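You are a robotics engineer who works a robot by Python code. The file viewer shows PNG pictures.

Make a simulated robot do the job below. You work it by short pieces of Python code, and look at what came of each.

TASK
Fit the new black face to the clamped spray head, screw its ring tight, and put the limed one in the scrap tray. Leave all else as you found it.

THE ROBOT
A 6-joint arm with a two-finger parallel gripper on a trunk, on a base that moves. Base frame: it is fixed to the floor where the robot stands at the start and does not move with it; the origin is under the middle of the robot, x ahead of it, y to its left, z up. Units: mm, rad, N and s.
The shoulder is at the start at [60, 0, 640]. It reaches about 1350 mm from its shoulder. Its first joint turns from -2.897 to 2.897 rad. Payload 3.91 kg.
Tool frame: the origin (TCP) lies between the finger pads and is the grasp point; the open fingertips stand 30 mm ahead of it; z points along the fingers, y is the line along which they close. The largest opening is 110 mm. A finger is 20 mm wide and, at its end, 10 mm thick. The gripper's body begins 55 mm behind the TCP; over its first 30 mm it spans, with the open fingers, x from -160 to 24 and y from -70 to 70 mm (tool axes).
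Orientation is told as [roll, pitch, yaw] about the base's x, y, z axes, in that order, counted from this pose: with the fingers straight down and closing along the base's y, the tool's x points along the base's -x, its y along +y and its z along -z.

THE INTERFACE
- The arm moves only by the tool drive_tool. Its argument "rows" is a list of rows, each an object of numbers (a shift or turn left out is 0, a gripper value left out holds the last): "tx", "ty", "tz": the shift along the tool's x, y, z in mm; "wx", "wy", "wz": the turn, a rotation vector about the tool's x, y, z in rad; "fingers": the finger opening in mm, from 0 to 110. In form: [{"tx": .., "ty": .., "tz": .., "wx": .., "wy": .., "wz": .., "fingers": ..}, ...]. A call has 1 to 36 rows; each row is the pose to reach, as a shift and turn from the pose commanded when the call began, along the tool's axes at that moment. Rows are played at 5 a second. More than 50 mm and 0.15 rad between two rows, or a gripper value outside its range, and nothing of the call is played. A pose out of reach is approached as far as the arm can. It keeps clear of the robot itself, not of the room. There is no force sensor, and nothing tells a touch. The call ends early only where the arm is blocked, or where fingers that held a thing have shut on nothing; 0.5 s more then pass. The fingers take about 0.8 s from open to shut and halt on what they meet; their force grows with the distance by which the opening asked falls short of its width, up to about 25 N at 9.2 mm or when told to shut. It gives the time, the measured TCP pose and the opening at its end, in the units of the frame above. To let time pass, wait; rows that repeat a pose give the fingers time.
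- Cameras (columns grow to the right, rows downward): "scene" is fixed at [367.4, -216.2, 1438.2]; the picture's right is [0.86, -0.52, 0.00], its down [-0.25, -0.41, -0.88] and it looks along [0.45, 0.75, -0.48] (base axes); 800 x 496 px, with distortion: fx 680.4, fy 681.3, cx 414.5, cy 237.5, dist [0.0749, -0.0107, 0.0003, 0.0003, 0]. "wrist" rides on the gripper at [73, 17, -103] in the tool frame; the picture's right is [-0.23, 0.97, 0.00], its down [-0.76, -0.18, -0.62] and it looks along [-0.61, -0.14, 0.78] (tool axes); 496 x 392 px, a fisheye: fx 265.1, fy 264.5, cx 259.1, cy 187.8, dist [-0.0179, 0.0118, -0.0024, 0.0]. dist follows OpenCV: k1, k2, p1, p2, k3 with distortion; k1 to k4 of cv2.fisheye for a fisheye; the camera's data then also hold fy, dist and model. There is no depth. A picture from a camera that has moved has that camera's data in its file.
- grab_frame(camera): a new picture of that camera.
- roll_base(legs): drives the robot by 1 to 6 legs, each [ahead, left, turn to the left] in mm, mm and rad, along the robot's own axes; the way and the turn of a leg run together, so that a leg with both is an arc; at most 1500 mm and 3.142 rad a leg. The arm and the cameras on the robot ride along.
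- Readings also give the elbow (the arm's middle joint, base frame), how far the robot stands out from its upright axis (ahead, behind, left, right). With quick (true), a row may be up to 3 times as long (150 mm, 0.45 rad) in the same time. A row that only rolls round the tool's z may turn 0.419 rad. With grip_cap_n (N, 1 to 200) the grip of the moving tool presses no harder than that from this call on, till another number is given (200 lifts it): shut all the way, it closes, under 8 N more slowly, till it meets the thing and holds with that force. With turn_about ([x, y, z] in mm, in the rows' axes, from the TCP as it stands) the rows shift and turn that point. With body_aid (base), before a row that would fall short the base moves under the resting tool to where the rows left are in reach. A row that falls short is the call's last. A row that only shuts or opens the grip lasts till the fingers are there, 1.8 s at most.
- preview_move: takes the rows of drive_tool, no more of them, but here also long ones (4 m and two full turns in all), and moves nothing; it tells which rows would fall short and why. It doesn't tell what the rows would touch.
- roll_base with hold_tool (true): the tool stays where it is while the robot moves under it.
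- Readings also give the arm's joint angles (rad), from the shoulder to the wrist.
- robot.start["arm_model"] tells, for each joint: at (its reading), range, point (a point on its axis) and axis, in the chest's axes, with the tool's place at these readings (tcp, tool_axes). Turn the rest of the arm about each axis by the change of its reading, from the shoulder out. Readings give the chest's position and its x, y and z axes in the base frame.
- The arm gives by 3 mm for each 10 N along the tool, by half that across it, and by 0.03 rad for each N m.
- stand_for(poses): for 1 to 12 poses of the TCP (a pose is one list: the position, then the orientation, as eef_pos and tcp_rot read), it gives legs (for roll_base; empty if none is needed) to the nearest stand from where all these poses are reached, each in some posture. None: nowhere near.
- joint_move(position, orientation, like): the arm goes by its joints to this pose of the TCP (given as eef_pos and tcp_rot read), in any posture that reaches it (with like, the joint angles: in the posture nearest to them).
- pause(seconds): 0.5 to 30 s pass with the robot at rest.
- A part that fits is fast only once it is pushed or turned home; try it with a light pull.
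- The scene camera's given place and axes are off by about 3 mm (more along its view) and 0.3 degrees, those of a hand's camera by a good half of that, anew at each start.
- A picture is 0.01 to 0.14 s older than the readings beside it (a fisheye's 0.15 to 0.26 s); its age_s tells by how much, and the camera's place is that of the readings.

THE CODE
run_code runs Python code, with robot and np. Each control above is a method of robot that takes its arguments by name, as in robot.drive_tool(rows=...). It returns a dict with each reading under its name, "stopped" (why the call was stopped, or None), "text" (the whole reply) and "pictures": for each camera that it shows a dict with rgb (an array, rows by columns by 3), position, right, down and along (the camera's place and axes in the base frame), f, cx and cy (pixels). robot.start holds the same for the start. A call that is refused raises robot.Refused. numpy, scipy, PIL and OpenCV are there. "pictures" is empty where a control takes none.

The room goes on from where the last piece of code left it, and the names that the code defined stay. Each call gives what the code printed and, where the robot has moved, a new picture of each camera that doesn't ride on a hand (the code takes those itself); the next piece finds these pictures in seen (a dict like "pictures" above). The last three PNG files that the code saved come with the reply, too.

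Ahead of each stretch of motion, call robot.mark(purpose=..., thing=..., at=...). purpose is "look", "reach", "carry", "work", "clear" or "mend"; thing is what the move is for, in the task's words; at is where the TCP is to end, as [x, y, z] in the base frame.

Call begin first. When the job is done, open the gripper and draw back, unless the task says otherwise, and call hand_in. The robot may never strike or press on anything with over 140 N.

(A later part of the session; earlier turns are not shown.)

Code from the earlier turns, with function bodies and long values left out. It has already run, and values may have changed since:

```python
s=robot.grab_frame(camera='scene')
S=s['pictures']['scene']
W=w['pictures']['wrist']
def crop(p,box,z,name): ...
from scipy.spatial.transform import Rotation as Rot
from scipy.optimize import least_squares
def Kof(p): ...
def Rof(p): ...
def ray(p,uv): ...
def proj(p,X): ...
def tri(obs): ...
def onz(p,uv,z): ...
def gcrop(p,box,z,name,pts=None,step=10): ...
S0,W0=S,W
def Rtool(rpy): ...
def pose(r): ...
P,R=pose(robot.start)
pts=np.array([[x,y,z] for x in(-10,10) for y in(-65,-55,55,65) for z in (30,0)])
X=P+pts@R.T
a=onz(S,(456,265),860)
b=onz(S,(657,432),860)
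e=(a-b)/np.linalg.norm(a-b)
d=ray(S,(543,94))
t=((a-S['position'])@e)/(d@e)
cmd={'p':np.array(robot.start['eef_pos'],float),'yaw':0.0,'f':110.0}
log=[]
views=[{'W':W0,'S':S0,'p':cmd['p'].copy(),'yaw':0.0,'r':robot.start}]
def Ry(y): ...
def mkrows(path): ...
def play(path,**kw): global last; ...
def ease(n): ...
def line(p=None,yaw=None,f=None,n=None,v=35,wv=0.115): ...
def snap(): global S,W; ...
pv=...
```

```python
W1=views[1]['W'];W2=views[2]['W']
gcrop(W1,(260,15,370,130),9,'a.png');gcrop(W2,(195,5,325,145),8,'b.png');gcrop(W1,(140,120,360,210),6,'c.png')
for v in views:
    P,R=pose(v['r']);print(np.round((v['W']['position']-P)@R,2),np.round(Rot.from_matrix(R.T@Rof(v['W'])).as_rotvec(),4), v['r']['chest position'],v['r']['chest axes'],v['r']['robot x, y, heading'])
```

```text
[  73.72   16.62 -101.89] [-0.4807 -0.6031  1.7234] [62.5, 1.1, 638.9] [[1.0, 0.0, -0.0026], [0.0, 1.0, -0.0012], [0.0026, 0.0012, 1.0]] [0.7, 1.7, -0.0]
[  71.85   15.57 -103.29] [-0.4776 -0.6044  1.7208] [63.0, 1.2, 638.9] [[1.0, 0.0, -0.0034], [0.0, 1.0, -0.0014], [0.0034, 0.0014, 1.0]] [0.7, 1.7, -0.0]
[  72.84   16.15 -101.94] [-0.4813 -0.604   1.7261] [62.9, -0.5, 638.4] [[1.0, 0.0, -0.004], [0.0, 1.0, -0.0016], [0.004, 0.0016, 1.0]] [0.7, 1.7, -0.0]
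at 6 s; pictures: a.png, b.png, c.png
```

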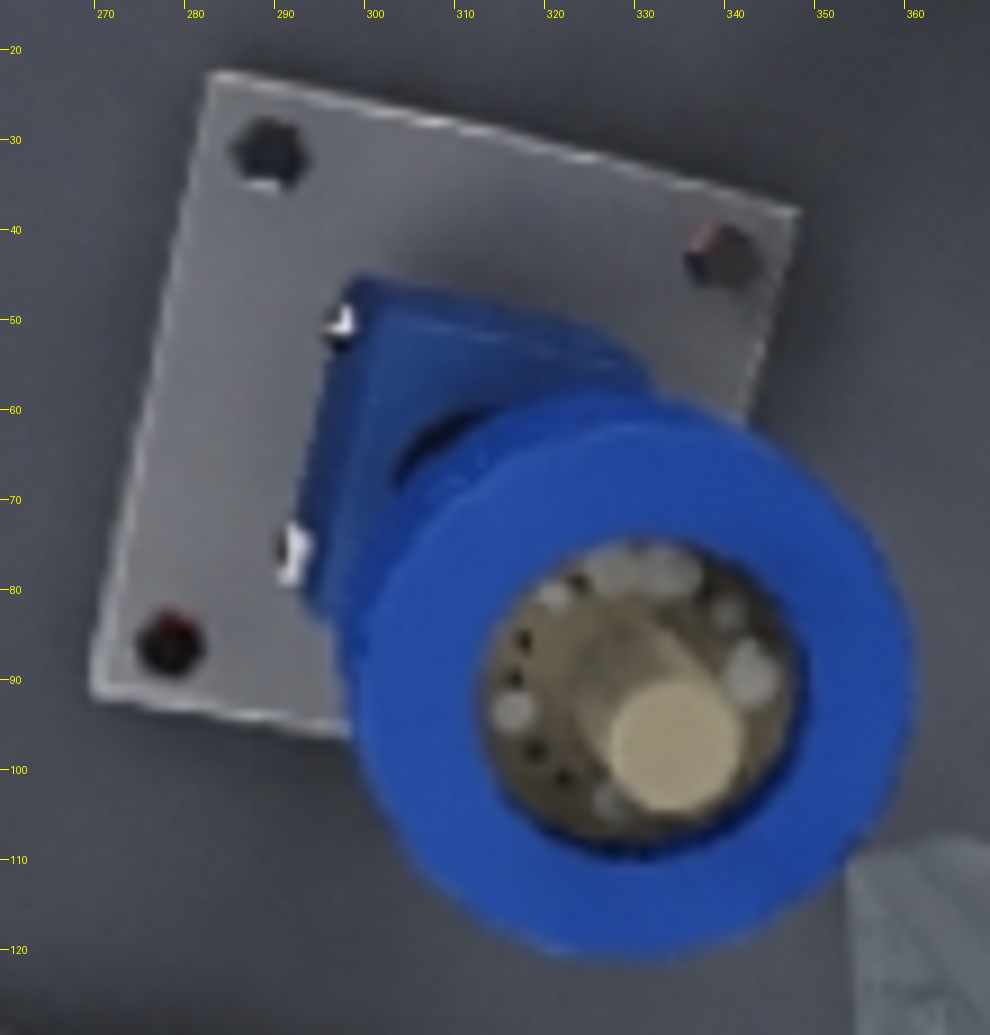

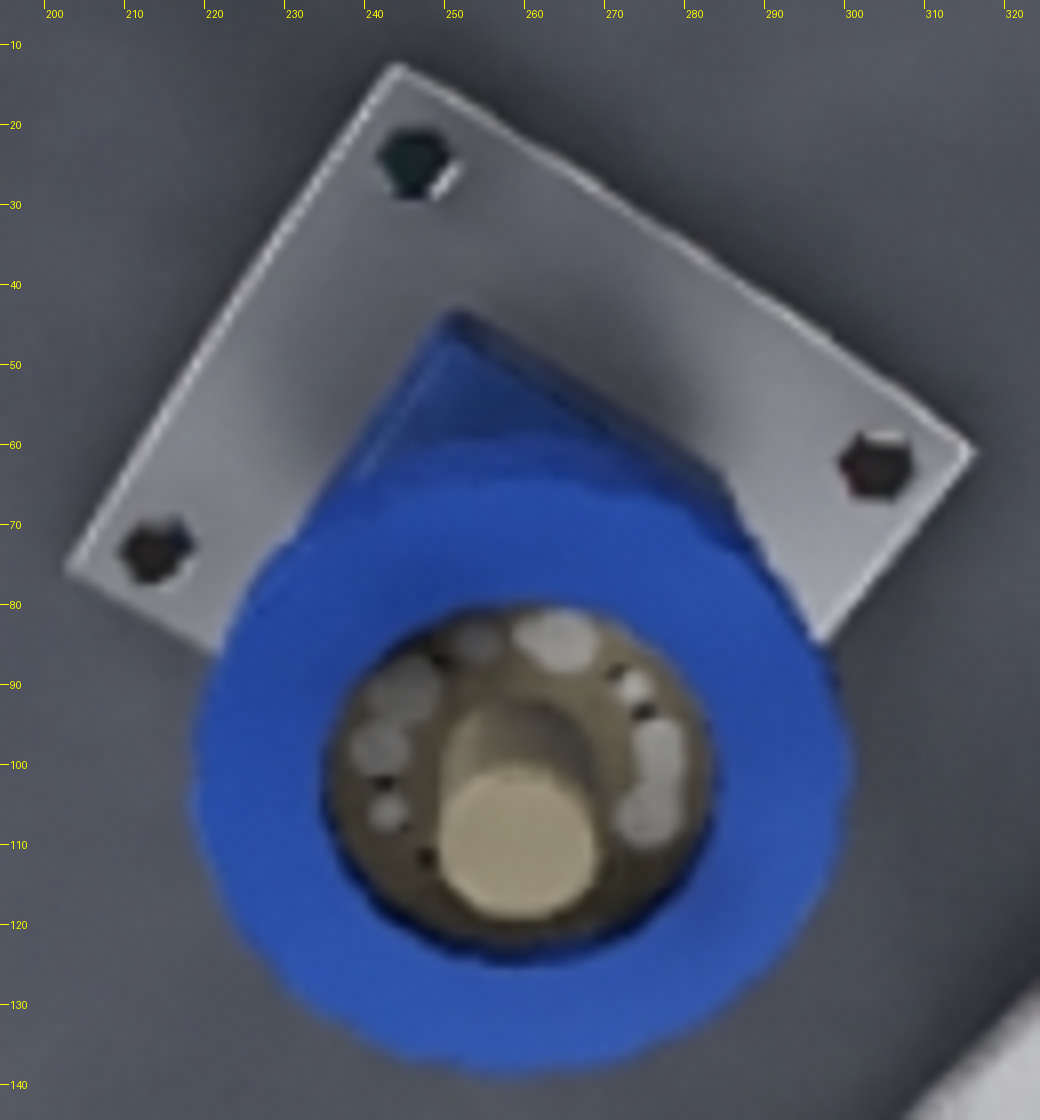

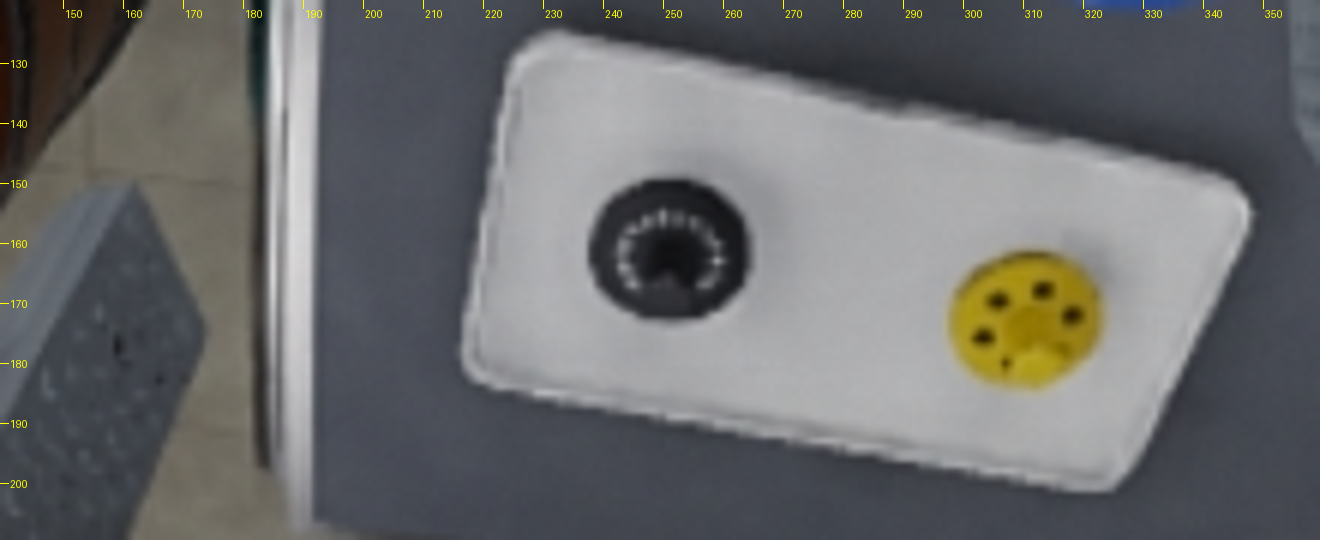

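```python
obs={'bA':{'S':(385.8,361.4),0:(315,145.3),1:(289.8,31.5),2:(213.8,73.6)},
'bB':{'S':(416,397.2),0:(270.4,153.4),1:(278.5,86.3)},
'bC':{'S':(462.6,378.5),0:(277.4,184.3),2:(304.3,63.2)},
'bD':{1:(340.5,43),2:(246.1,24.6)},
'cA':{'S':(375,361.8),0:(321,138.5),1:(283,22.3),2:(202.5,75.8)},
'cB':{'S':(413.3,408.5),0:(263,148),1:(269.3,92)},
'cC':{'S':(474,383),2:(316.6,61)},'cD':{0:(324.2,180.3),1:(348.6,37.8),2:(243.8,12.2)},
'knob':{'S':(424.4,282.6),1:(334.5,97.4),2:(259.3,109.8)},
'ring':{'S':(424.4,291.7),0:(304.6,212.9),1:(330.8,92.2),2:(259.5,102.6)},
'black':{'S':(462.4,475.4),0:(195.8,159.5),1:(251.2,162.2)},
'yellow':{'S':(540.2,443.8),0:(210.4,201.5),1:(310.8,173.7)},
'ytop':{'S':(541.5,431.3),0:(208.6,208),1:(312.3,180.3)}}
tips=[((10,55,30),(353.5,109.3)),((-10,55,30),(355,141)),((10,-55,30),(162,149.5)),((-10,-55,30),(174,174.5))]
stips=[(0,(10,55,30),(230.7,221.5)),(0,(-10,55,30),(250,217))]
camT=np.array([73,16.7,-102.7]);camR=Rot.from_rotvec([-0.4799,-0.6038,1.7234]).as_matrix()
def toolof(Wp):
    R=Rof(Wp)@camR.T; return Wp['position']-R@camT,R
def setcam(p,pos,R):
    q=dict(p);q['position']=pos;q['right'],q['down'],q['along']=R.T;return q
def wcam(Wp,c,d=np.zeros(6)):
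    P,R=toolof(Wp);P=P+d[:3];R=Rot.from_rotvec(d[3:]).as_matrix()@R
    return setcam(Wp,P+R@(camT+c[:3]),R@camR@Rot.from_rotvec(c[3:]).as_matrix()),P,R
def scam(Sp,c): return setcam(Sp,Sp['position']+Rof(Sp)@c[:3],Rof(Sp)@Rot.from_rotvec(c[3:]).as_matrix())
def BA(wt=1.0):
    names=list(obs);vs=sorted({k for o in obs.values() for k in o if k!='S'})
    X0=np.array([tri([(S0 if k=='S' else views[k]['W'],uv) for k,uv in obs[n].items()])[0] for n in names])
    def un(x): return x[:6],x[6:12],x[12:12+6*len(vs)].reshape(-1,6),x[12+6*len(vs):].reshape(-1,3)
    def res(x):
        cs,cw,dv,X=un(x);cams={'S':scam(S0,cs)};T={}
        for i,k in enumerate(vs): cams[k],*T[k]=wcam(views[k]['W'],cw,dv[i])
        r=[cs/[2.5,2.5,4,.004,.004,.004],cw/[1.5,1.5,2.5,.0025,.0025,.0025],(dv/[.5,.5,.5,.002,.002,.002]).ravel()]
        for n,Xn in zip(names,X):
            for k,uv in obs[n].items(): r.append((proj(cams[k],Xn)-uv)/.35)
        for t,uv in tips: r.append(wt*(proj(cams[0],T[0][0]+T[0][1]@np.array(t))-uv)/.7)
        for k,t,uv in stips: r.append(wt*(proj(cams['S'],T[k][0]+T[k][1]@np.array(t))-uv)/.7)
        return np.concatenate(r)
    o=least_squares(res,np.r_[np.zeros(12+6*len(vs)),X0.ravel()],x_scale='jac')
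    cs,cw,dv,X=un(o.x);sd=np.sqrt(np.diag(np.linalg.inv(o.jac.T@o.jac)))
    print('cost',o.cost,len(o.fun)-len(o.x));print('cs',cs.round(4));print('cw',cw.round(4));print(dv.round(4));print('tips',o.fun[-12:].round(1))
    for n,Xn,s_ in zip(names,X,un(sd)[3]): print(n,Xn.round(1),s_.round(1))
    return cs,cw,dict(zip(names,X))
np.set_printoptions(suppress=True,linewidth=150)
BA(0.01);cs,cw,PT=BA()
for v in views: print(toolof(v['W'])[0].round(1),v['r']['eef_pos'],v['p'])
```

```text
cost 17.984983768170334 53
cs [-0.3265  1.6251 -5.5445 -0.0042  0.0004  0.    ]
cw [-1.4444  1.0964 -0.3857 -0.0026  0.0002  0.0002]
[[ 0.1958 -0.3567 -0.0633 -0.0005 -0.0001 -0.0007]
 [ 0.3333  0.7595  0.0576  0.0001 -0.0019 -0.0006]
 [-0.4623 -0.3178  0.0207  0.0008  0.0017  0.0011]]
tips [-0.1  0.  -0.  -0.   0.  -0.   0.  -0.   0.   0.   0.   0. ]
bA [696.9 401.  859.6] [0.7 0.8 3.2]
bB [695.4 322.1 860.4] [0.7 0.6 3.1]
bC [763.9 320.5 860.7] [0.8 0.7 3.1]
bD [766.2 399.9 859.9] [0.9 0.9 3.6]
cA [686.7 412.  856.1] [0.7 0.8 3.2]
cB [684.7 311.  856.4] [0.7 0.6 3.1]
cC [774.1 309.3 857. ] [0.9 0.7 3.2]
cD [777.  409.8 856.9] [1.  0.9 3.4]
knob [730.4 360.4 994.3] [0.6 0.6 2.6]
ring [730.6 360.6 980.7] [0.6 0.6 2.6]
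black [674.6 192.8 862.8] [0.7 0.8 3. ]
yellow [774.9 184.7 862.6] [0.9 0.9 3.1]
ytop [774.5 184.6 881.5] [0.9 0.9 3. ]
cost 26.820471234460015 53
cs [-0.3584  2.103  -0.8673 -0.0062  0.0003  0.001 ]
cw [-3.5615  0.4783  3.7362 -0.0019  0.0005 -0.0012]
[[ 0.1037 -0.5002 -0.1923 -0.0006  0.0001 -0.0013]
 [ 0.2841  1.0758  0.0774  0.0007 -0.0014 -0.0002]
 [-0.3483 -0.5381  0.182   0.0005  0.0012  0.0012]]
tips [-1.  -0.1 -0.8 -0.2  0.2 -0.7  1.5  1.5 -0.1 -0.1  0.2 -0.5]
bA [696.2 399.8 858.9] [0.6 0.6 1.3]
bB [694.9 321.7 859.6] [0.6 0.6 1.3]
bC [762.7 320.1 859.8] [0.7 0.6 1.3]
bD [764.8 398.8 859.3] [0.7 0.6 2.2]
cA [686.1 410.7 855.4] [0.6 0.6 1.3]
cB [684.2 310.6 855.6] [0.6 0.6 1.3]
cC [772.9 309.  856.1] [0.7 0.7 1.4]
cD [775.5 408.6 856.2] [0.7 0.6 1.8]
knob [729.6 359.7 992.8] [0.5 0.4 0.8]
ring [729.7 359.8 979.2] [0.5 0.4 0.8]
black [674.4 193.5 861.7] [0.6 0.7 1.3]
yellow [774.1 185.4 861.2] [0.8 0.8 1.4]
ytop [773.7 185.3 880. ] [0.8 0.8 1.3]
[ 532.   340.1 1146.7] [532.7, 340.1, 1147.5] [ 532.7  340.1 1147.5]
[ 662.7  350.7 1111.8] [663.5, 352.1, 1111.2] [ 665.  354. 1112.]
[ 725.8  359.5 1062.3] [726.4, 359.3, 1063.0] [ 728.  361. 1060.]
at 6 s; pictures: none, as the robot has not moved
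```

```python
def circ(c,r,n=40):
    a=np.linspace(0,2*np.pi,n,endpoint=False);return np.array(c,float)+np.c_[r*np.cos(a),r*np.sin(a),0*a]
def SC(p=None): return scam(S if p is None else p,cs)
def WC(p=None): return wcam(W if p is None else p,cw)[0]
c=PT['ring']
pts=np.r_[circ(c,29.5),circ(c-[0,0,18],29.5),circ(c,17.3),circ(PT['knob'],6.8,16)]
gcrop(S0,(385,265,465,335),12,'a.png',proj(SC(S0),pts))
gcrop(W,(205,45,315,150),9,'b.png',proj(WC(),pts))
c=PT['yellow'];b=PT['black']
pts=np.r_[circ(c,21),circ(c-[0,0,5],21),circ(PT['ytop'],6.8,16),circ(b,21),circ(b+[0,0,18.5],6.8,16)]
gcrop(S0,(430,415,570,496),8,'c.png',proj(SC(S0),pts))
```

```text
at 6 s; pictures: a.png, b.png, c.png
```

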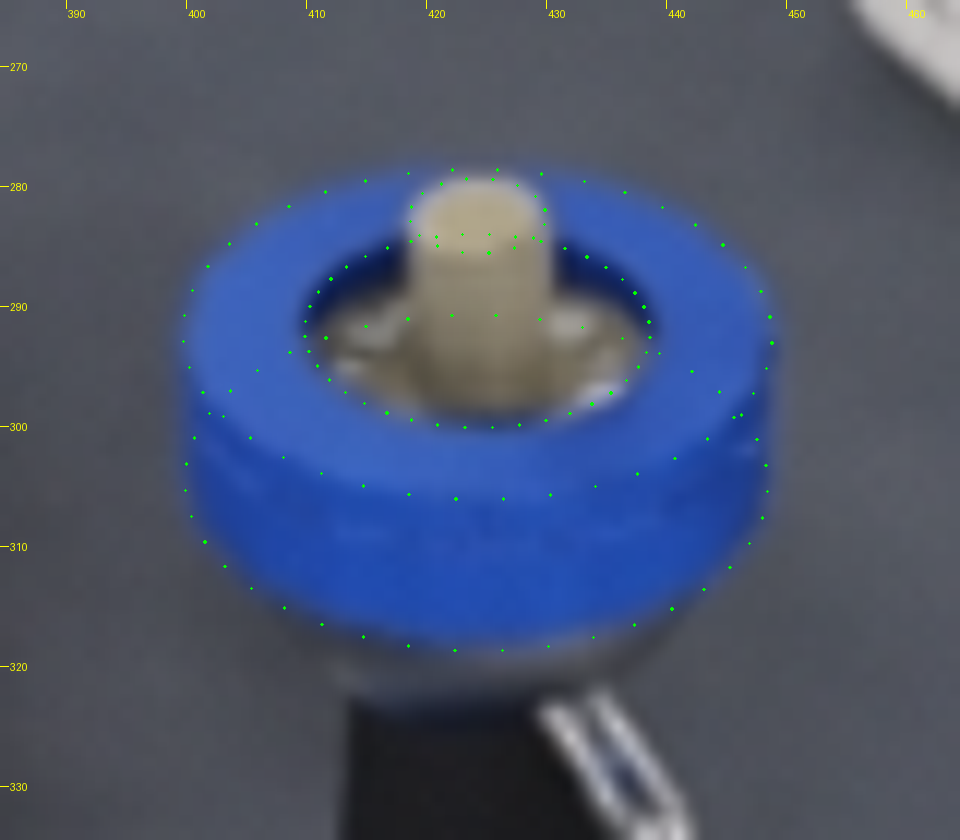

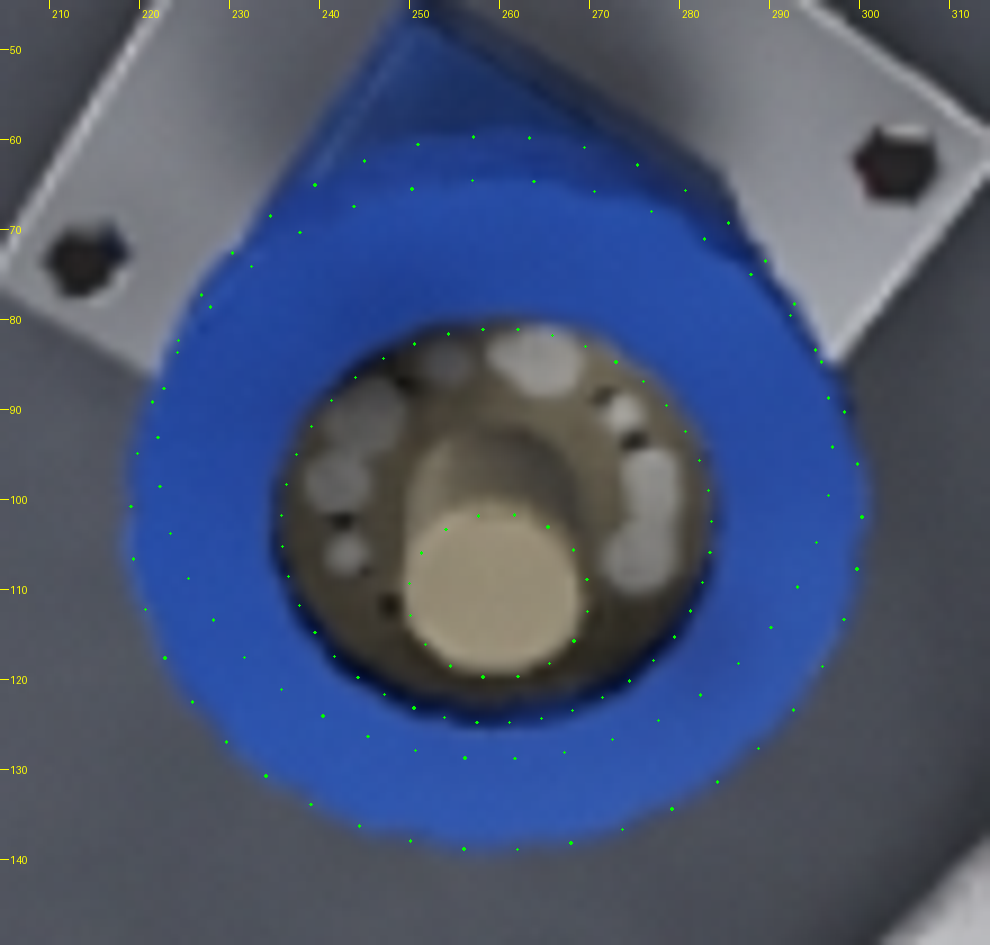

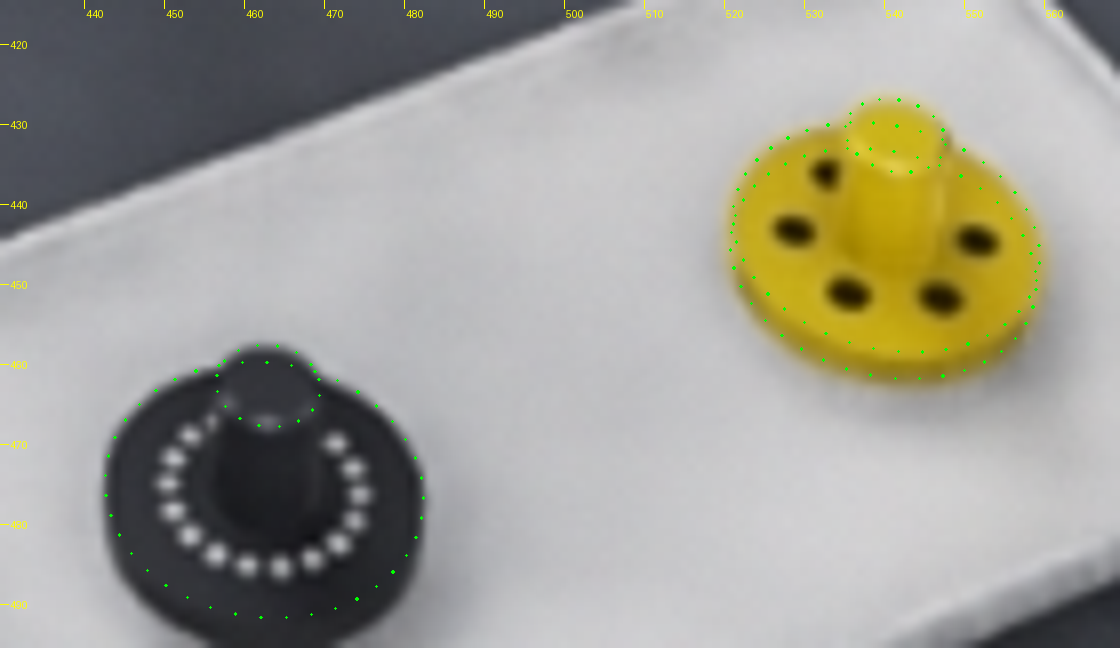

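```python
play(line((731.6,361.6,993.5),f=74,n=5));snap()
print(toolof(W)[0])
crop(W,(0,0,496,392),2,'a.png');gcrop(S,(365,225,485,345),8,'b.png')
```

```text
t 7.5 pos [729.6, 360.9, 995.1] err [-2.  -0.7  1.6] rot [0.0, 0.003, -2.345] dyaw 0.005 grip 74.1 j7 2.84 stopped None
view 3
[729.17362511 359.52164292 994.2914027 ]
at 8 s; pictures: scene, a.png, b.png
```

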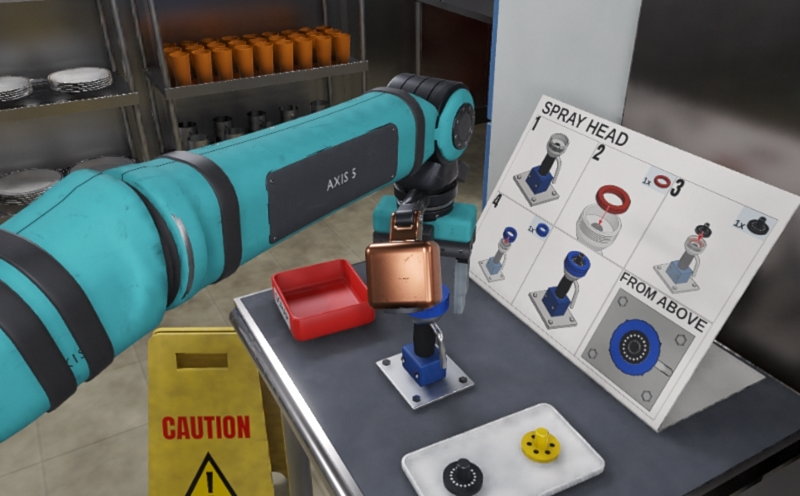

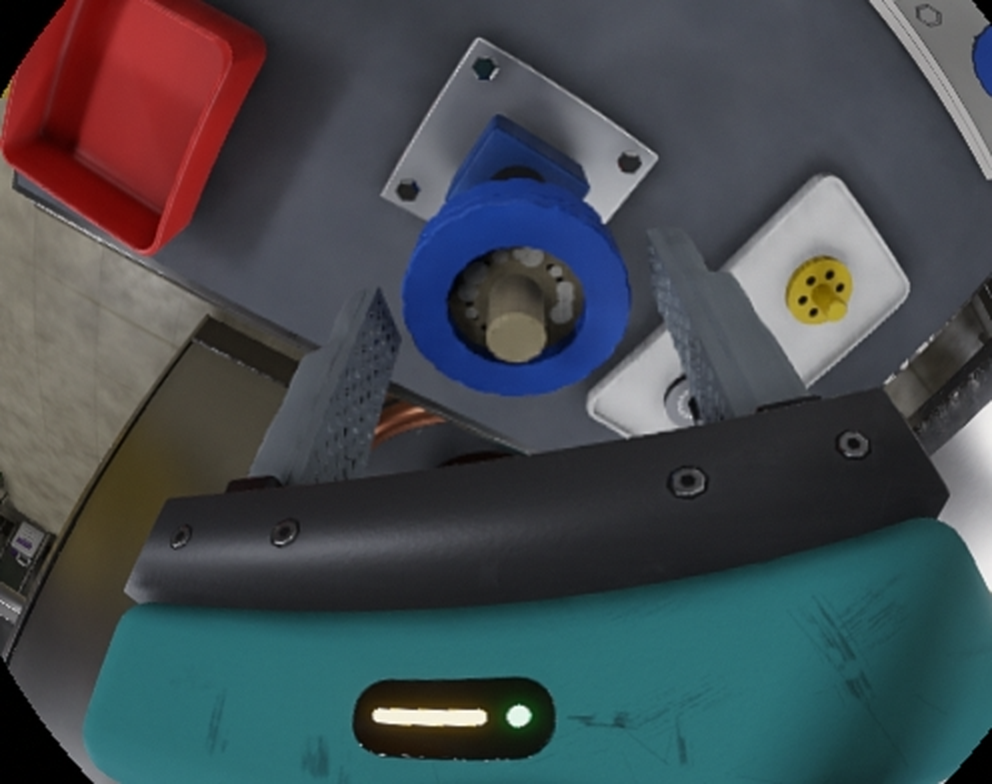

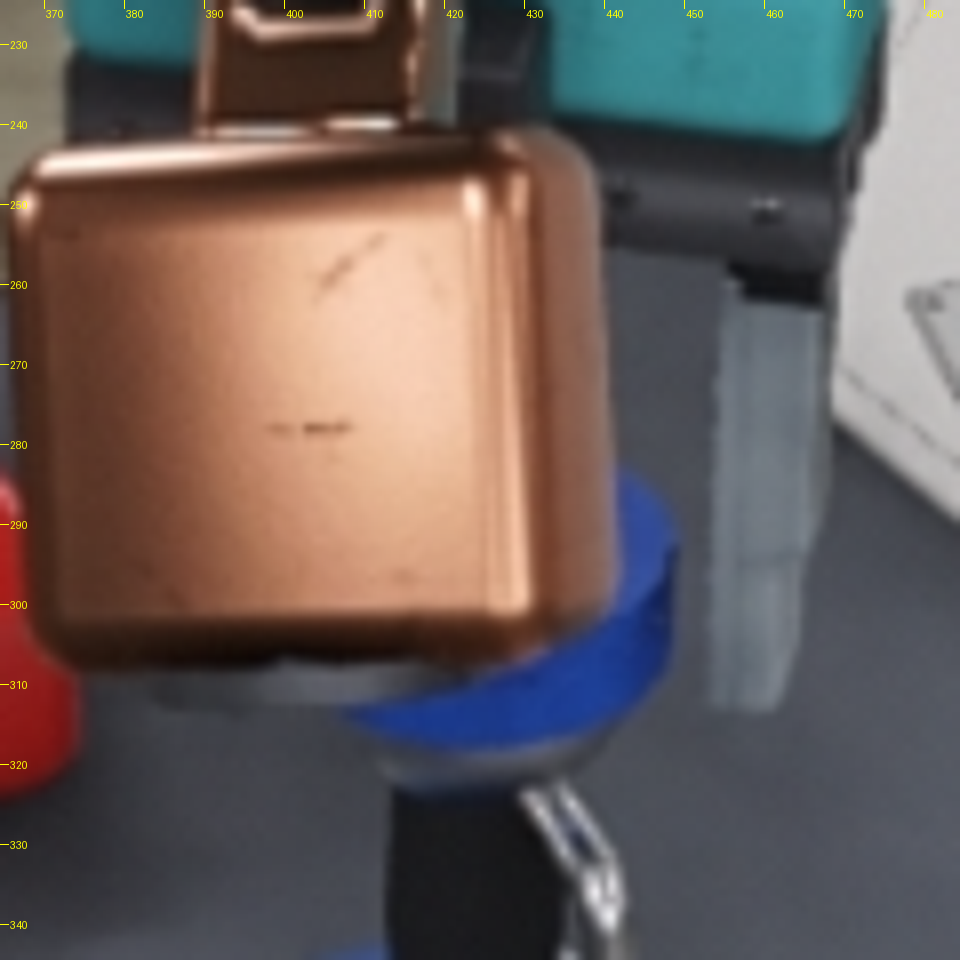

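```python
Wc,P,R=wcam(W,cw);c=PT['ring']
ft=np.array([[x,y,30] for x in(-10,10) for y in(-37,37)])@R.T+P
pts=np.r_[circ(c,29.8),circ(c-[0,0,18],29.8),circ(c,17.5),circ(PT['knob'],7,16),ft]
gcrop(W,(165,75,355,205),6,'a.png',proj(Wc,pts))
gcrop(S,(420,260,485,330),12,'b.png',proj(SC(),ft))
gcrop(W,(180,10,440,180),5,'c.png',proj(Wc,np.array(list(PT.values()))))
```

```text
at 8 s; pictures: a.png, b.png, c.png
```

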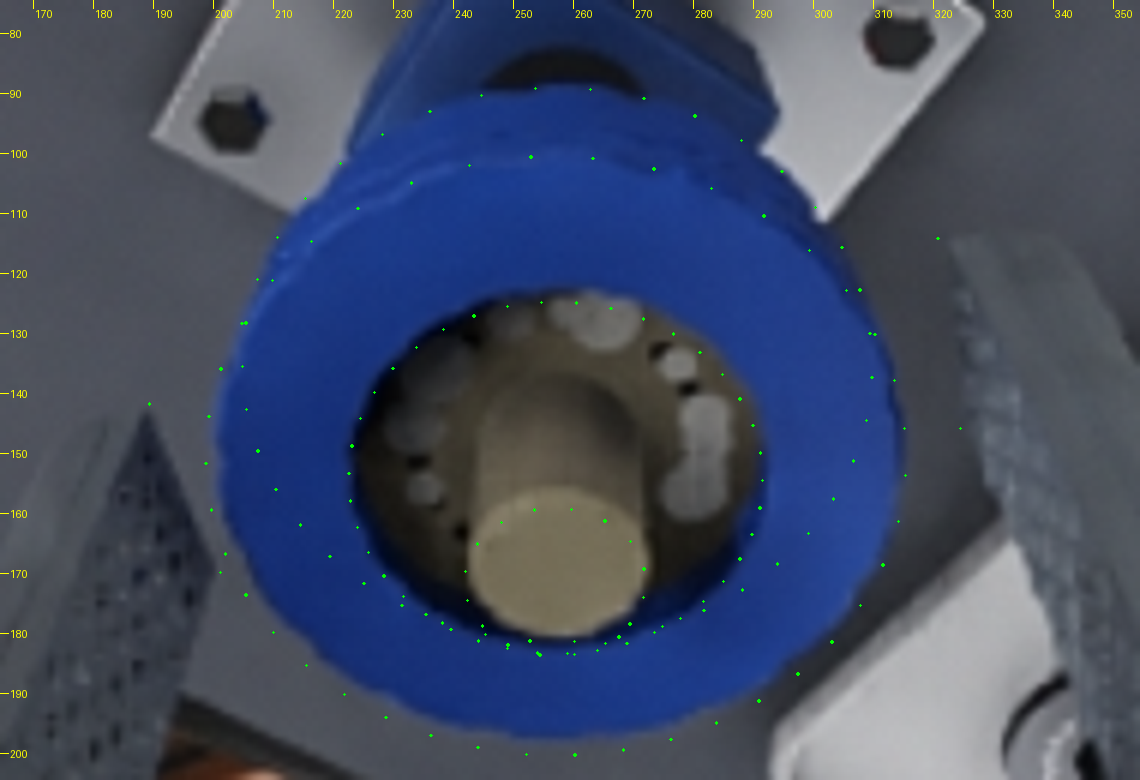

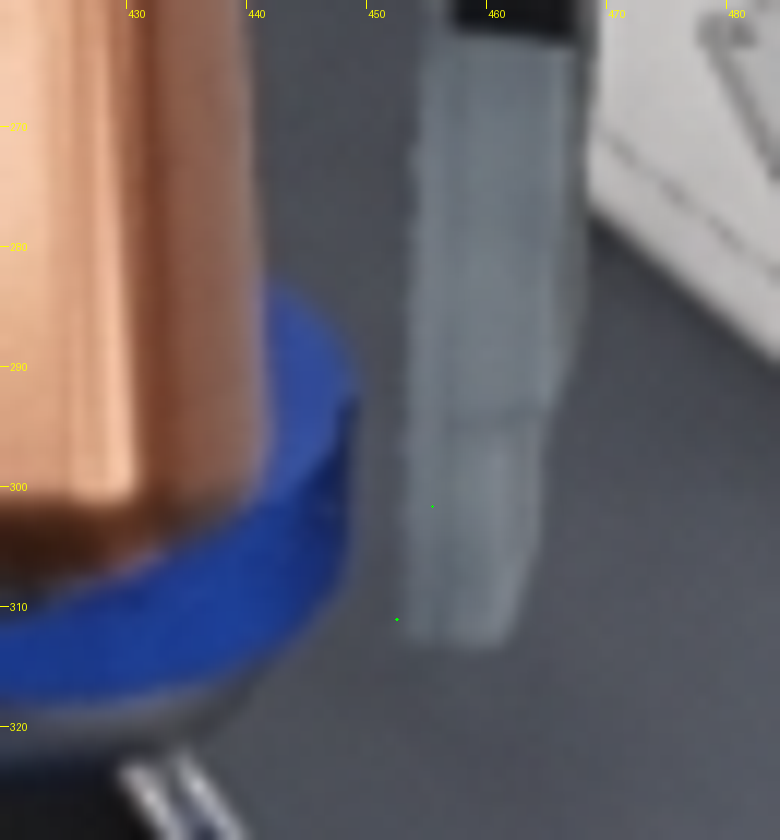

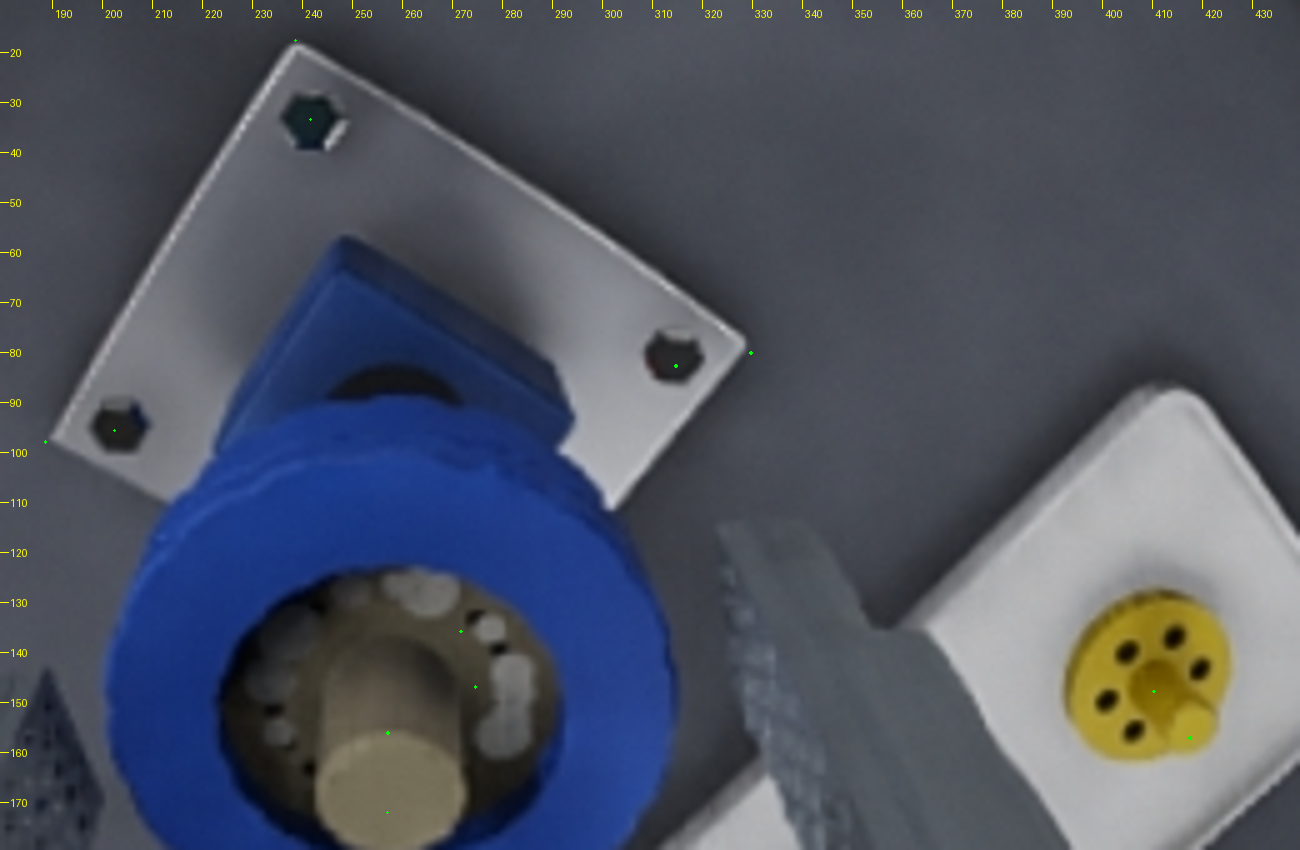

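```python
for n,uv in dict(bA=(203,95),bD=(241.6,33.8),bC=(314.2,81.5),cA=(189.5,97.3),cD=(238.7,18),cC=(328.8,78.3),knob=(257.6,168.4),ring=(257.7,154.4),yellow=(410.3,147.3),ytop=(417.8,154.7)).items(): obs[n][3]=uv
obs['ring'][2]=(259.5,102.9)
tips+= [((10,37,30),(323,114.3)),((10,-37,30),(189,142.8)),((-10,-37,30),(200.3,169.5))]
stips+=[(3,(-10,-37,30),(453.2,313.2))]
BA(0.01);cs,cw,PT=BA(0.7)
```

```text
cost 28.65779849502458 81
cs [ 0.2587  1.7707 -7.5471 -0.0045 -0.0001 -0.0004]
cw [-1.4259  1.1477 -0.1475 -0.0025 -0.0004  0.0006]
[[ 0.1454 -0.3579 -0.0386 -0.0007 -0.     -0.0003]
 [ 0.4337  0.7434  0.0124 -0.0003 -0.0023  0.0003]
 [-0.2129 -0.4102 -0.3578  0.0009  0.0018  0.0023]
 [-0.3038  0.1477  0.3889  0.0002 -0.0004 -0.003 ]]
tips [-0.1  0.   0.  -0.   0.  -0.   0.   0.   0.   0.  -0.9 -0.1]
bA [697.  401.  858.7] [0.6 0.6 2.7]
bB [695.7 321.9 859.4] [0.6 0.6 2.7]
bC [764.2 320.5 859.5] [0.7 0.6 2.7]
bD [766.1 399.8 860.1] [0.7 0.7 3. ]
cA [686.9 411.9 855.1] [0.6 0.7 2.7]
cB [684.9 310.7 855.4] [0.6 0.6 2.7]
cC [774.6 309.6 855.5] [0.7 0.6 2.7]
cD [777.  409.6 856.6] [0.7 0.7 2.9]
knob [730.7 360.4 993.5] [0.5 0.5 2.3]
ring [730.7 360.4 980.3] [0.5 0.5 2.4]
black [674.8 192.3 861.8] [0.6 0.7 2.6]
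yellow [775.1 183.9 862. ] [0.7 0.8 2.7]
ytop [775.6 184.2 880.1] [0.7 0.8 2.6]
cost 1858.879236623218 81
cs [-2.0076  0.297  -8.8642 -0.0084 -0.0017 -0.0059]
cw [-3.5714 -1.2595  2.8787 -0.0007  0.0004 -0.0033]
[[-1.644   0.3846 -0.2436  0.0015  0.0018  0.0022]
 [ 0.521   1.7967  0.0559  0.0022 -0.0014  0.0017]
 [ 0.4512 -1.1999 -0.4013  0.0003  0.0019  0.0022]
 [ 0.8062 -0.9144  0.5324  0.0014  0.0015 -0.0028]]
tips [  0.8  -0.7   3.6  -2.2   3.9  -0.8   3.1  -0.9   3.   -1.  -57.5 -11.3]
bA [694.6 400.7 856.2] [0.5 0.5 1. ]
bB [693.2 321.9 857.7] [0.5 0.5 1.1]
bC [762.1 320.8 857.5] [0.5 0.5 1.1]
bD [763.8 399.6 857. ] [0.5 0.5 1.7]
cA [684.4 411.5 852.6] [0.5 0.5 1. ]
cB [682.5 310.7 853.6] [0.5 0.5 1.1]
cC [772.6 310.  853.6] [0.5 0.5 1.1]
cD [774.6 409.5 853.5] [0.5 0.5 1.4]
knob [728.9 360.  991.2] [0.4 0.4 0.6]
ring [728.7 360.  978. ] [0.4 0.4 0.7]
black [673.2 192.8 859.7] [0.6 0.7 1.1]
yellow [773.7 185.  859.7] [0.6 0.7 1.1]
ytop [774.2 185.3 877.8] [0.6 0.7 1. ]
at 8 s; pictures: none, as the robot has not moved
```

```python
stips[-1]=(3,(-10,37,30),(453.2,313.2))
tips0=list(tips);stips0=list(stips)
BA(0.7)
tips=[((x,y+np.sign(y)*1.0,z),uv) for (x,y,z),uv in tips0];stips=[(k,(x,y+np.sign(y)*1.0,z),uv) for k,(x,y,z),uv in stips0]
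cs,cw,PT=BA(0.7)
```

```text
cost 44.56784783320796 81
cs [ 0.0279  1.9192 -1.7626 -0.0065 -0.0001  0.0005]
cw [-3.3105  0.4235  3.2822 -0.0015  0.0005 -0.0009]
[[ 0.1141 -0.4471 -0.1922 -0.0006  0.     -0.0007]
 [ 0.4353  1.1099 -0.1033  0.0002 -0.0016  0.0004]
 [-0.1108 -0.5199 -0.3952  0.0007  0.002   0.0024]
 [-0.4078 -0.09    0.7446  0.0005 -0.0011 -0.0024]]
tips [-2.2  0.1  0.8 -0.9  1.3  0.4  0.1 -0.2  0.2 -0.4 -1.  -2.5]
bA [696.4 400.  858.3] [0.5 0.5 1. ]
bB [695.1 321.7 859.1] [0.5 0.5 1. ]
bC [763.1 320.5 859. ] [0.5 0.5 1. ]
bD [764.8 398.9 859.9] [0.5 0.5 1.7]
cA [686.3 410.8 854.8] [0.5 0.5 1. ]
cB [684.4 310.6 855.1] [0.5 0.5 1. ]
cC [773.4 309.6 855. ] [0.5 0.5 1.1]
cD [775.5 408.7 856.4] [0.5 0.5 1.4]
knob [729.9 359.9 992.2] [0.4 0.4 0.6]
ring [729.9 359.9 979. ] [0.4 0.4 0.7]
black [674.5 193.3 861.3] [0.6 0.6 1. ]
yellow [774.2 185.1 861.1] [0.6 0.7 1. ]
ytop [774.7 185.3 879.1] [0.6 0.7 1. ]
cost 34.12693716712486 81
cs [ 0.3446  1.8431 -4.0146 -0.0054 -0.0004 -0.0001]
cw [-2.327   0.6731  1.5233 -0.0022  0.0003 -0.0004]
[[ 0.1057 -0.3628 -0.0846 -0.0006 -0.0001 -0.0004]
 [ 0.4815  0.9524 -0.0569 -0.     -0.002   0.0003]
 [-0.166  -0.4901 -0.3795  0.0008  0.0019  0.0023]
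 [-0.3861 -0.0149  0.5552  0.0003 -0.0007 -0.0028]]
tips [-1.3  0.1  0.1 -0.5  0.5  0.3  0.2  0.   0.3 -0.2 -0.4 -1.7]
bA [696.7 400.5 858.7] [0.5 0.5 1. ]
bB [695.3 321.9 859.5] [0.5 0.5 1. ]
bC [763.6 320.6 859.5] [0.5 0.5 1. ]
bD [765.4 399.4 860.3] [0.5 0.5 1.7]
cA [686.6 411.3 855.2] [0.5 0.5 1. ]
cB [684.6 310.7 855.5] [0.5 0.5 1. ]
cC [774.  309.7 855.5] [0.5 0.5 1.1]
cD [776.1 409.2 856.7] [0.5 0.5 1.4]
knob [730.3 360.2 992.9] [0.4 0.4 0.6]
ring [730.2 360.2 979.8] [0.4 0.4 0.7]
black [674.7 192.9 861.8] [0.6 0.7 1. ]
yellow [774.6 184.7 861.8] [0.6 0.7 1. ]
ytop [775.1 184.9 879.8] [0.6 0.7 1. ]
at 8 s; pictures: none, as the robot has not moved
```

```python
AX=np.array([732.3,361.8])
robot.mark(purpose='work',thing='ring of the spray head',at=[730,360,997])
play([((*AX,993.5),cmd['yaw'],66),((*AX,993.5),cmd['yaw'],0)]);snap()
gcrop(W,(165,75,355,205),5,'a.png')
try: play(line((*AX,995),yaw=0.8,n=14))
except robot.Refused as e:
    print(e); play(line((*AX,995),yaw=0.8))
snap()
gcrop(W,(165,75,355,205),5,'b.png');gcrop(S,(375,255,475,335),10,'c.png',proj(SC(),np.r_[circ(PT['ring'],29.6),circ(PT['ring']-[0,0,18],29.6)]))
```

```text
t 8.8 pos [729.1, 360.2, 995.2] err [-3.2 -1.6  1.7] rot [0.0, 0.001, -2.345] dyaw 0.005 grip 58.5 j7 2.84 stopped None
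view 4
t 12.2 pos [731.2, 361.5, 995.9] err [-1.1 -0.3  0.9] rot [0.004, -0.004, 0.797] dyaw -0.003 grip 58.5 j7 -0.305 stopped None
view 5
at 12 s; pictures: scene, a.png, b.png, c.png
```

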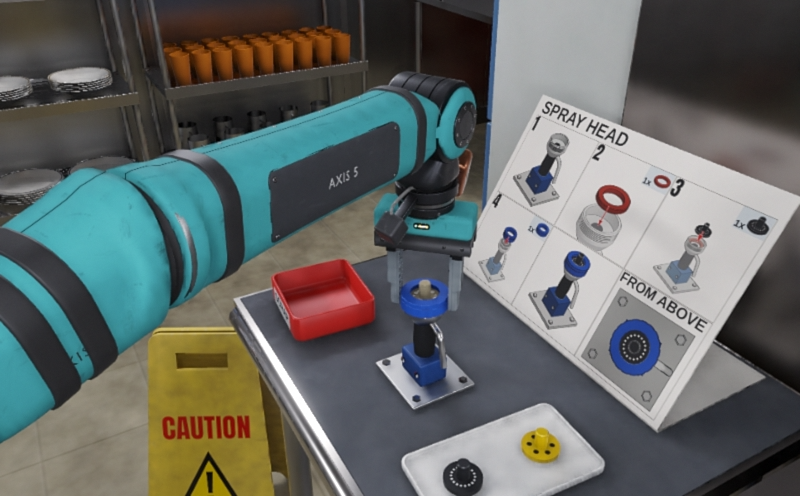

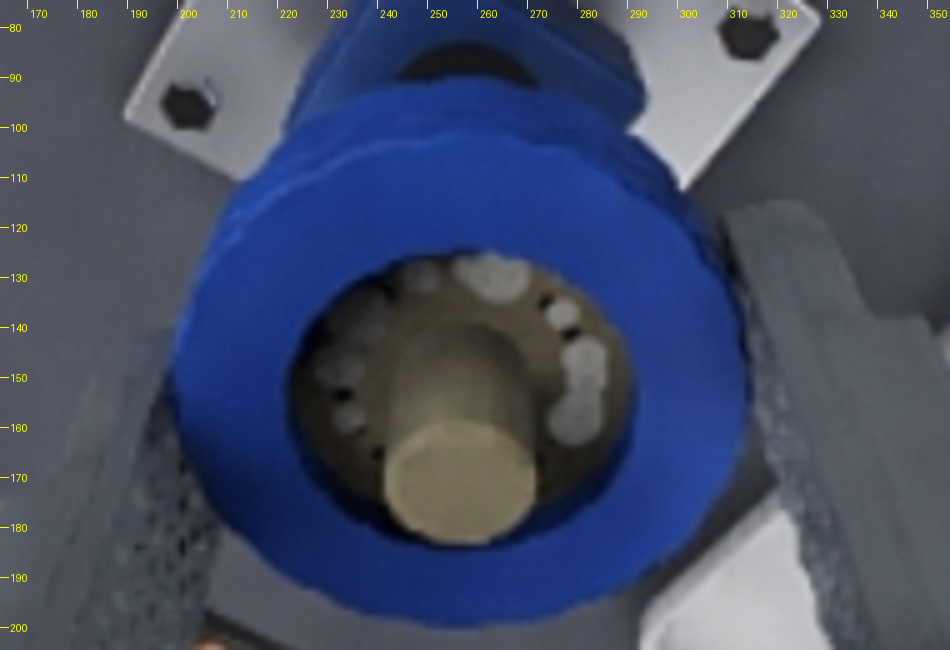

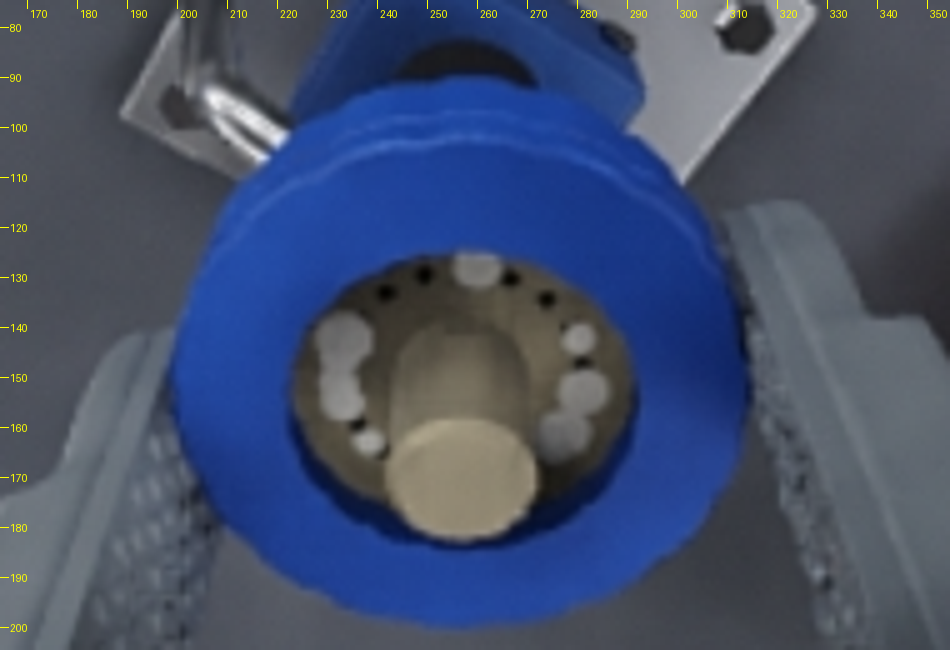

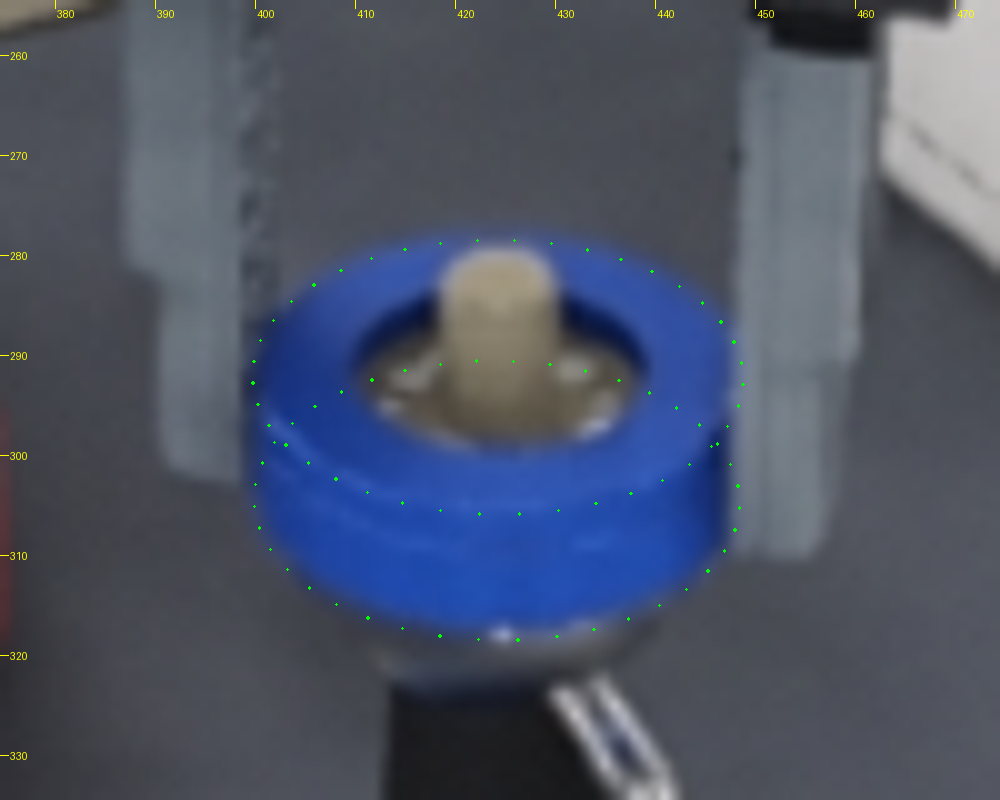

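```python
def ringrows(p):
    a=p['rgb'].astype(float);b=a[...,2]-(a[...,0]+a[...,1])/2
    out=[]
    for (u0,u1,v0,v1,sg) in[(408,416,270,284,1),(433,441,270,284,1),(414,434,311,323,-1)]:
        pr=b[v0:v1,u0:u1].mean(1);g=np.clip(np.diff(pr)*sg,0,None)**2
        out.append(v0+.5+(g*np.arange(len(g))).sum()/g.sum())
    return np.round(out,2)
print(ringrows(S0),ringrows(views[1]['S']),ringrows(S))
play(line((*AX,997.8),yaw=3.38,n=12));snap();print(ringrows(S),toolof(W)[0])
gcrop(W,(165,75,355,205),5,'b.png');gcrop(S,(375,255,475,335),10,'c.png',proj(SC(),np.r_[circ(PT['ring'],29.6),circ(PT['ring']-[0,0,18],29.6)]))
```

```text
[280.45 280.43 317.7 ] [280.45 280.41 317.7 ] [279.9  279.9  317.17]
t 15.1 pos [729.9, 361.9, 997.6] err [-2.4  0.1 -0.2] rot [0.002, -0.009, -2.907] dyaw -0.004 grip 58.5 j7 -2.882 stopped None
view 6
[279.79 278.84 316.36] [730.01743339 359.8795444  996.94764333]
at 15 s; pictures: scene, b.png, c.png
```

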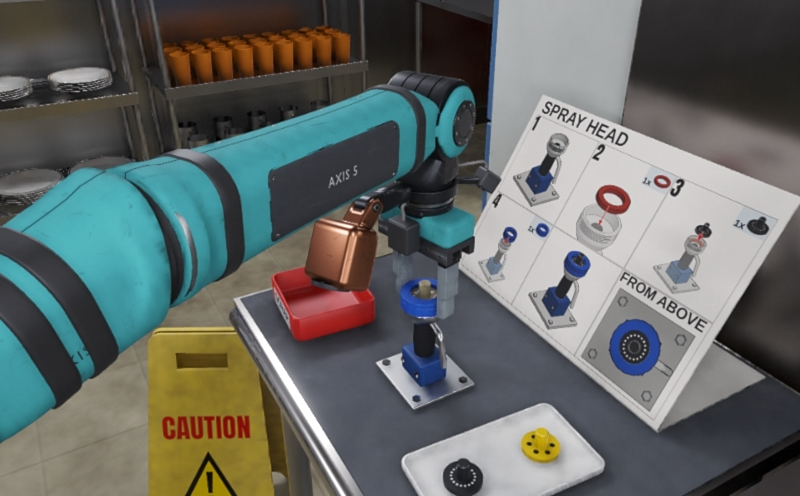

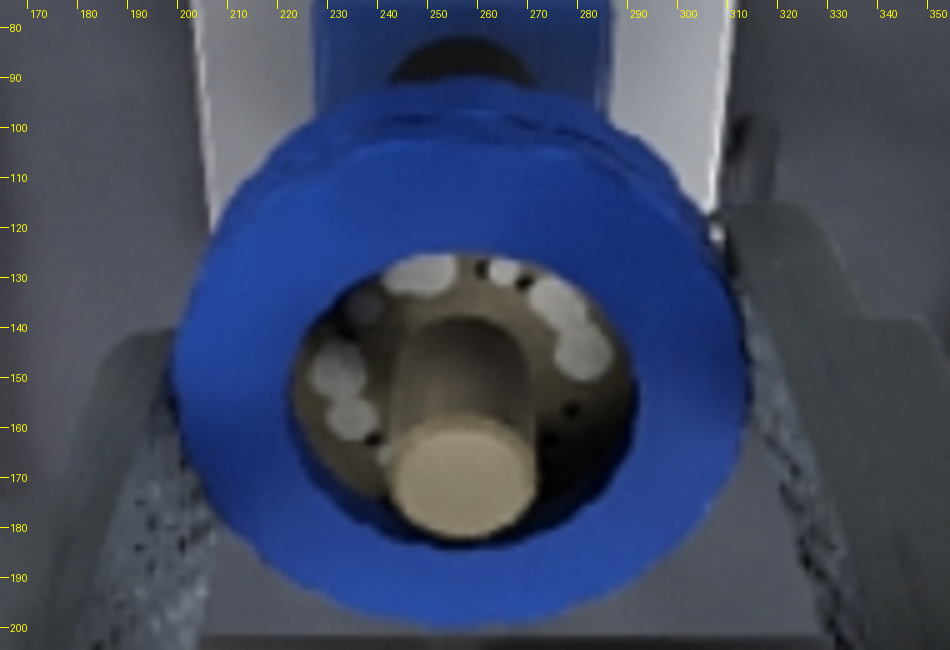

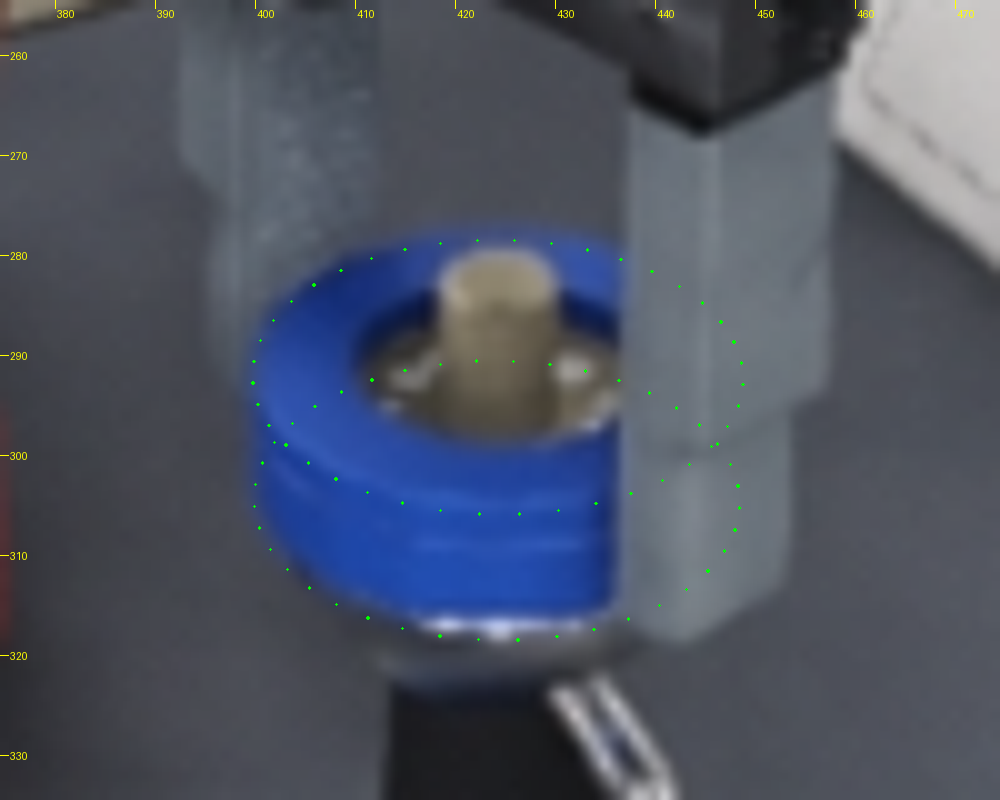

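```python
play(line((*AX,1000.8),n=1));snap();print(ringrows(S),toolof(W)[0])
gcrop(W,(165,75,355,205),5,'b.png')
```

```text
t 15.4 pos [729.9, 361.9, 997.6] err [-2.4  0.1 -3.2] rot [0.002, -0.011, -2.906] dyaw -0.003 grip 58.5 j7 -2.883 stopped None
view 7
[279.74 278.92 316.34] [730.04362527 359.90848347 996.90469036]
at 15 s; pictures: scene, b.png
```

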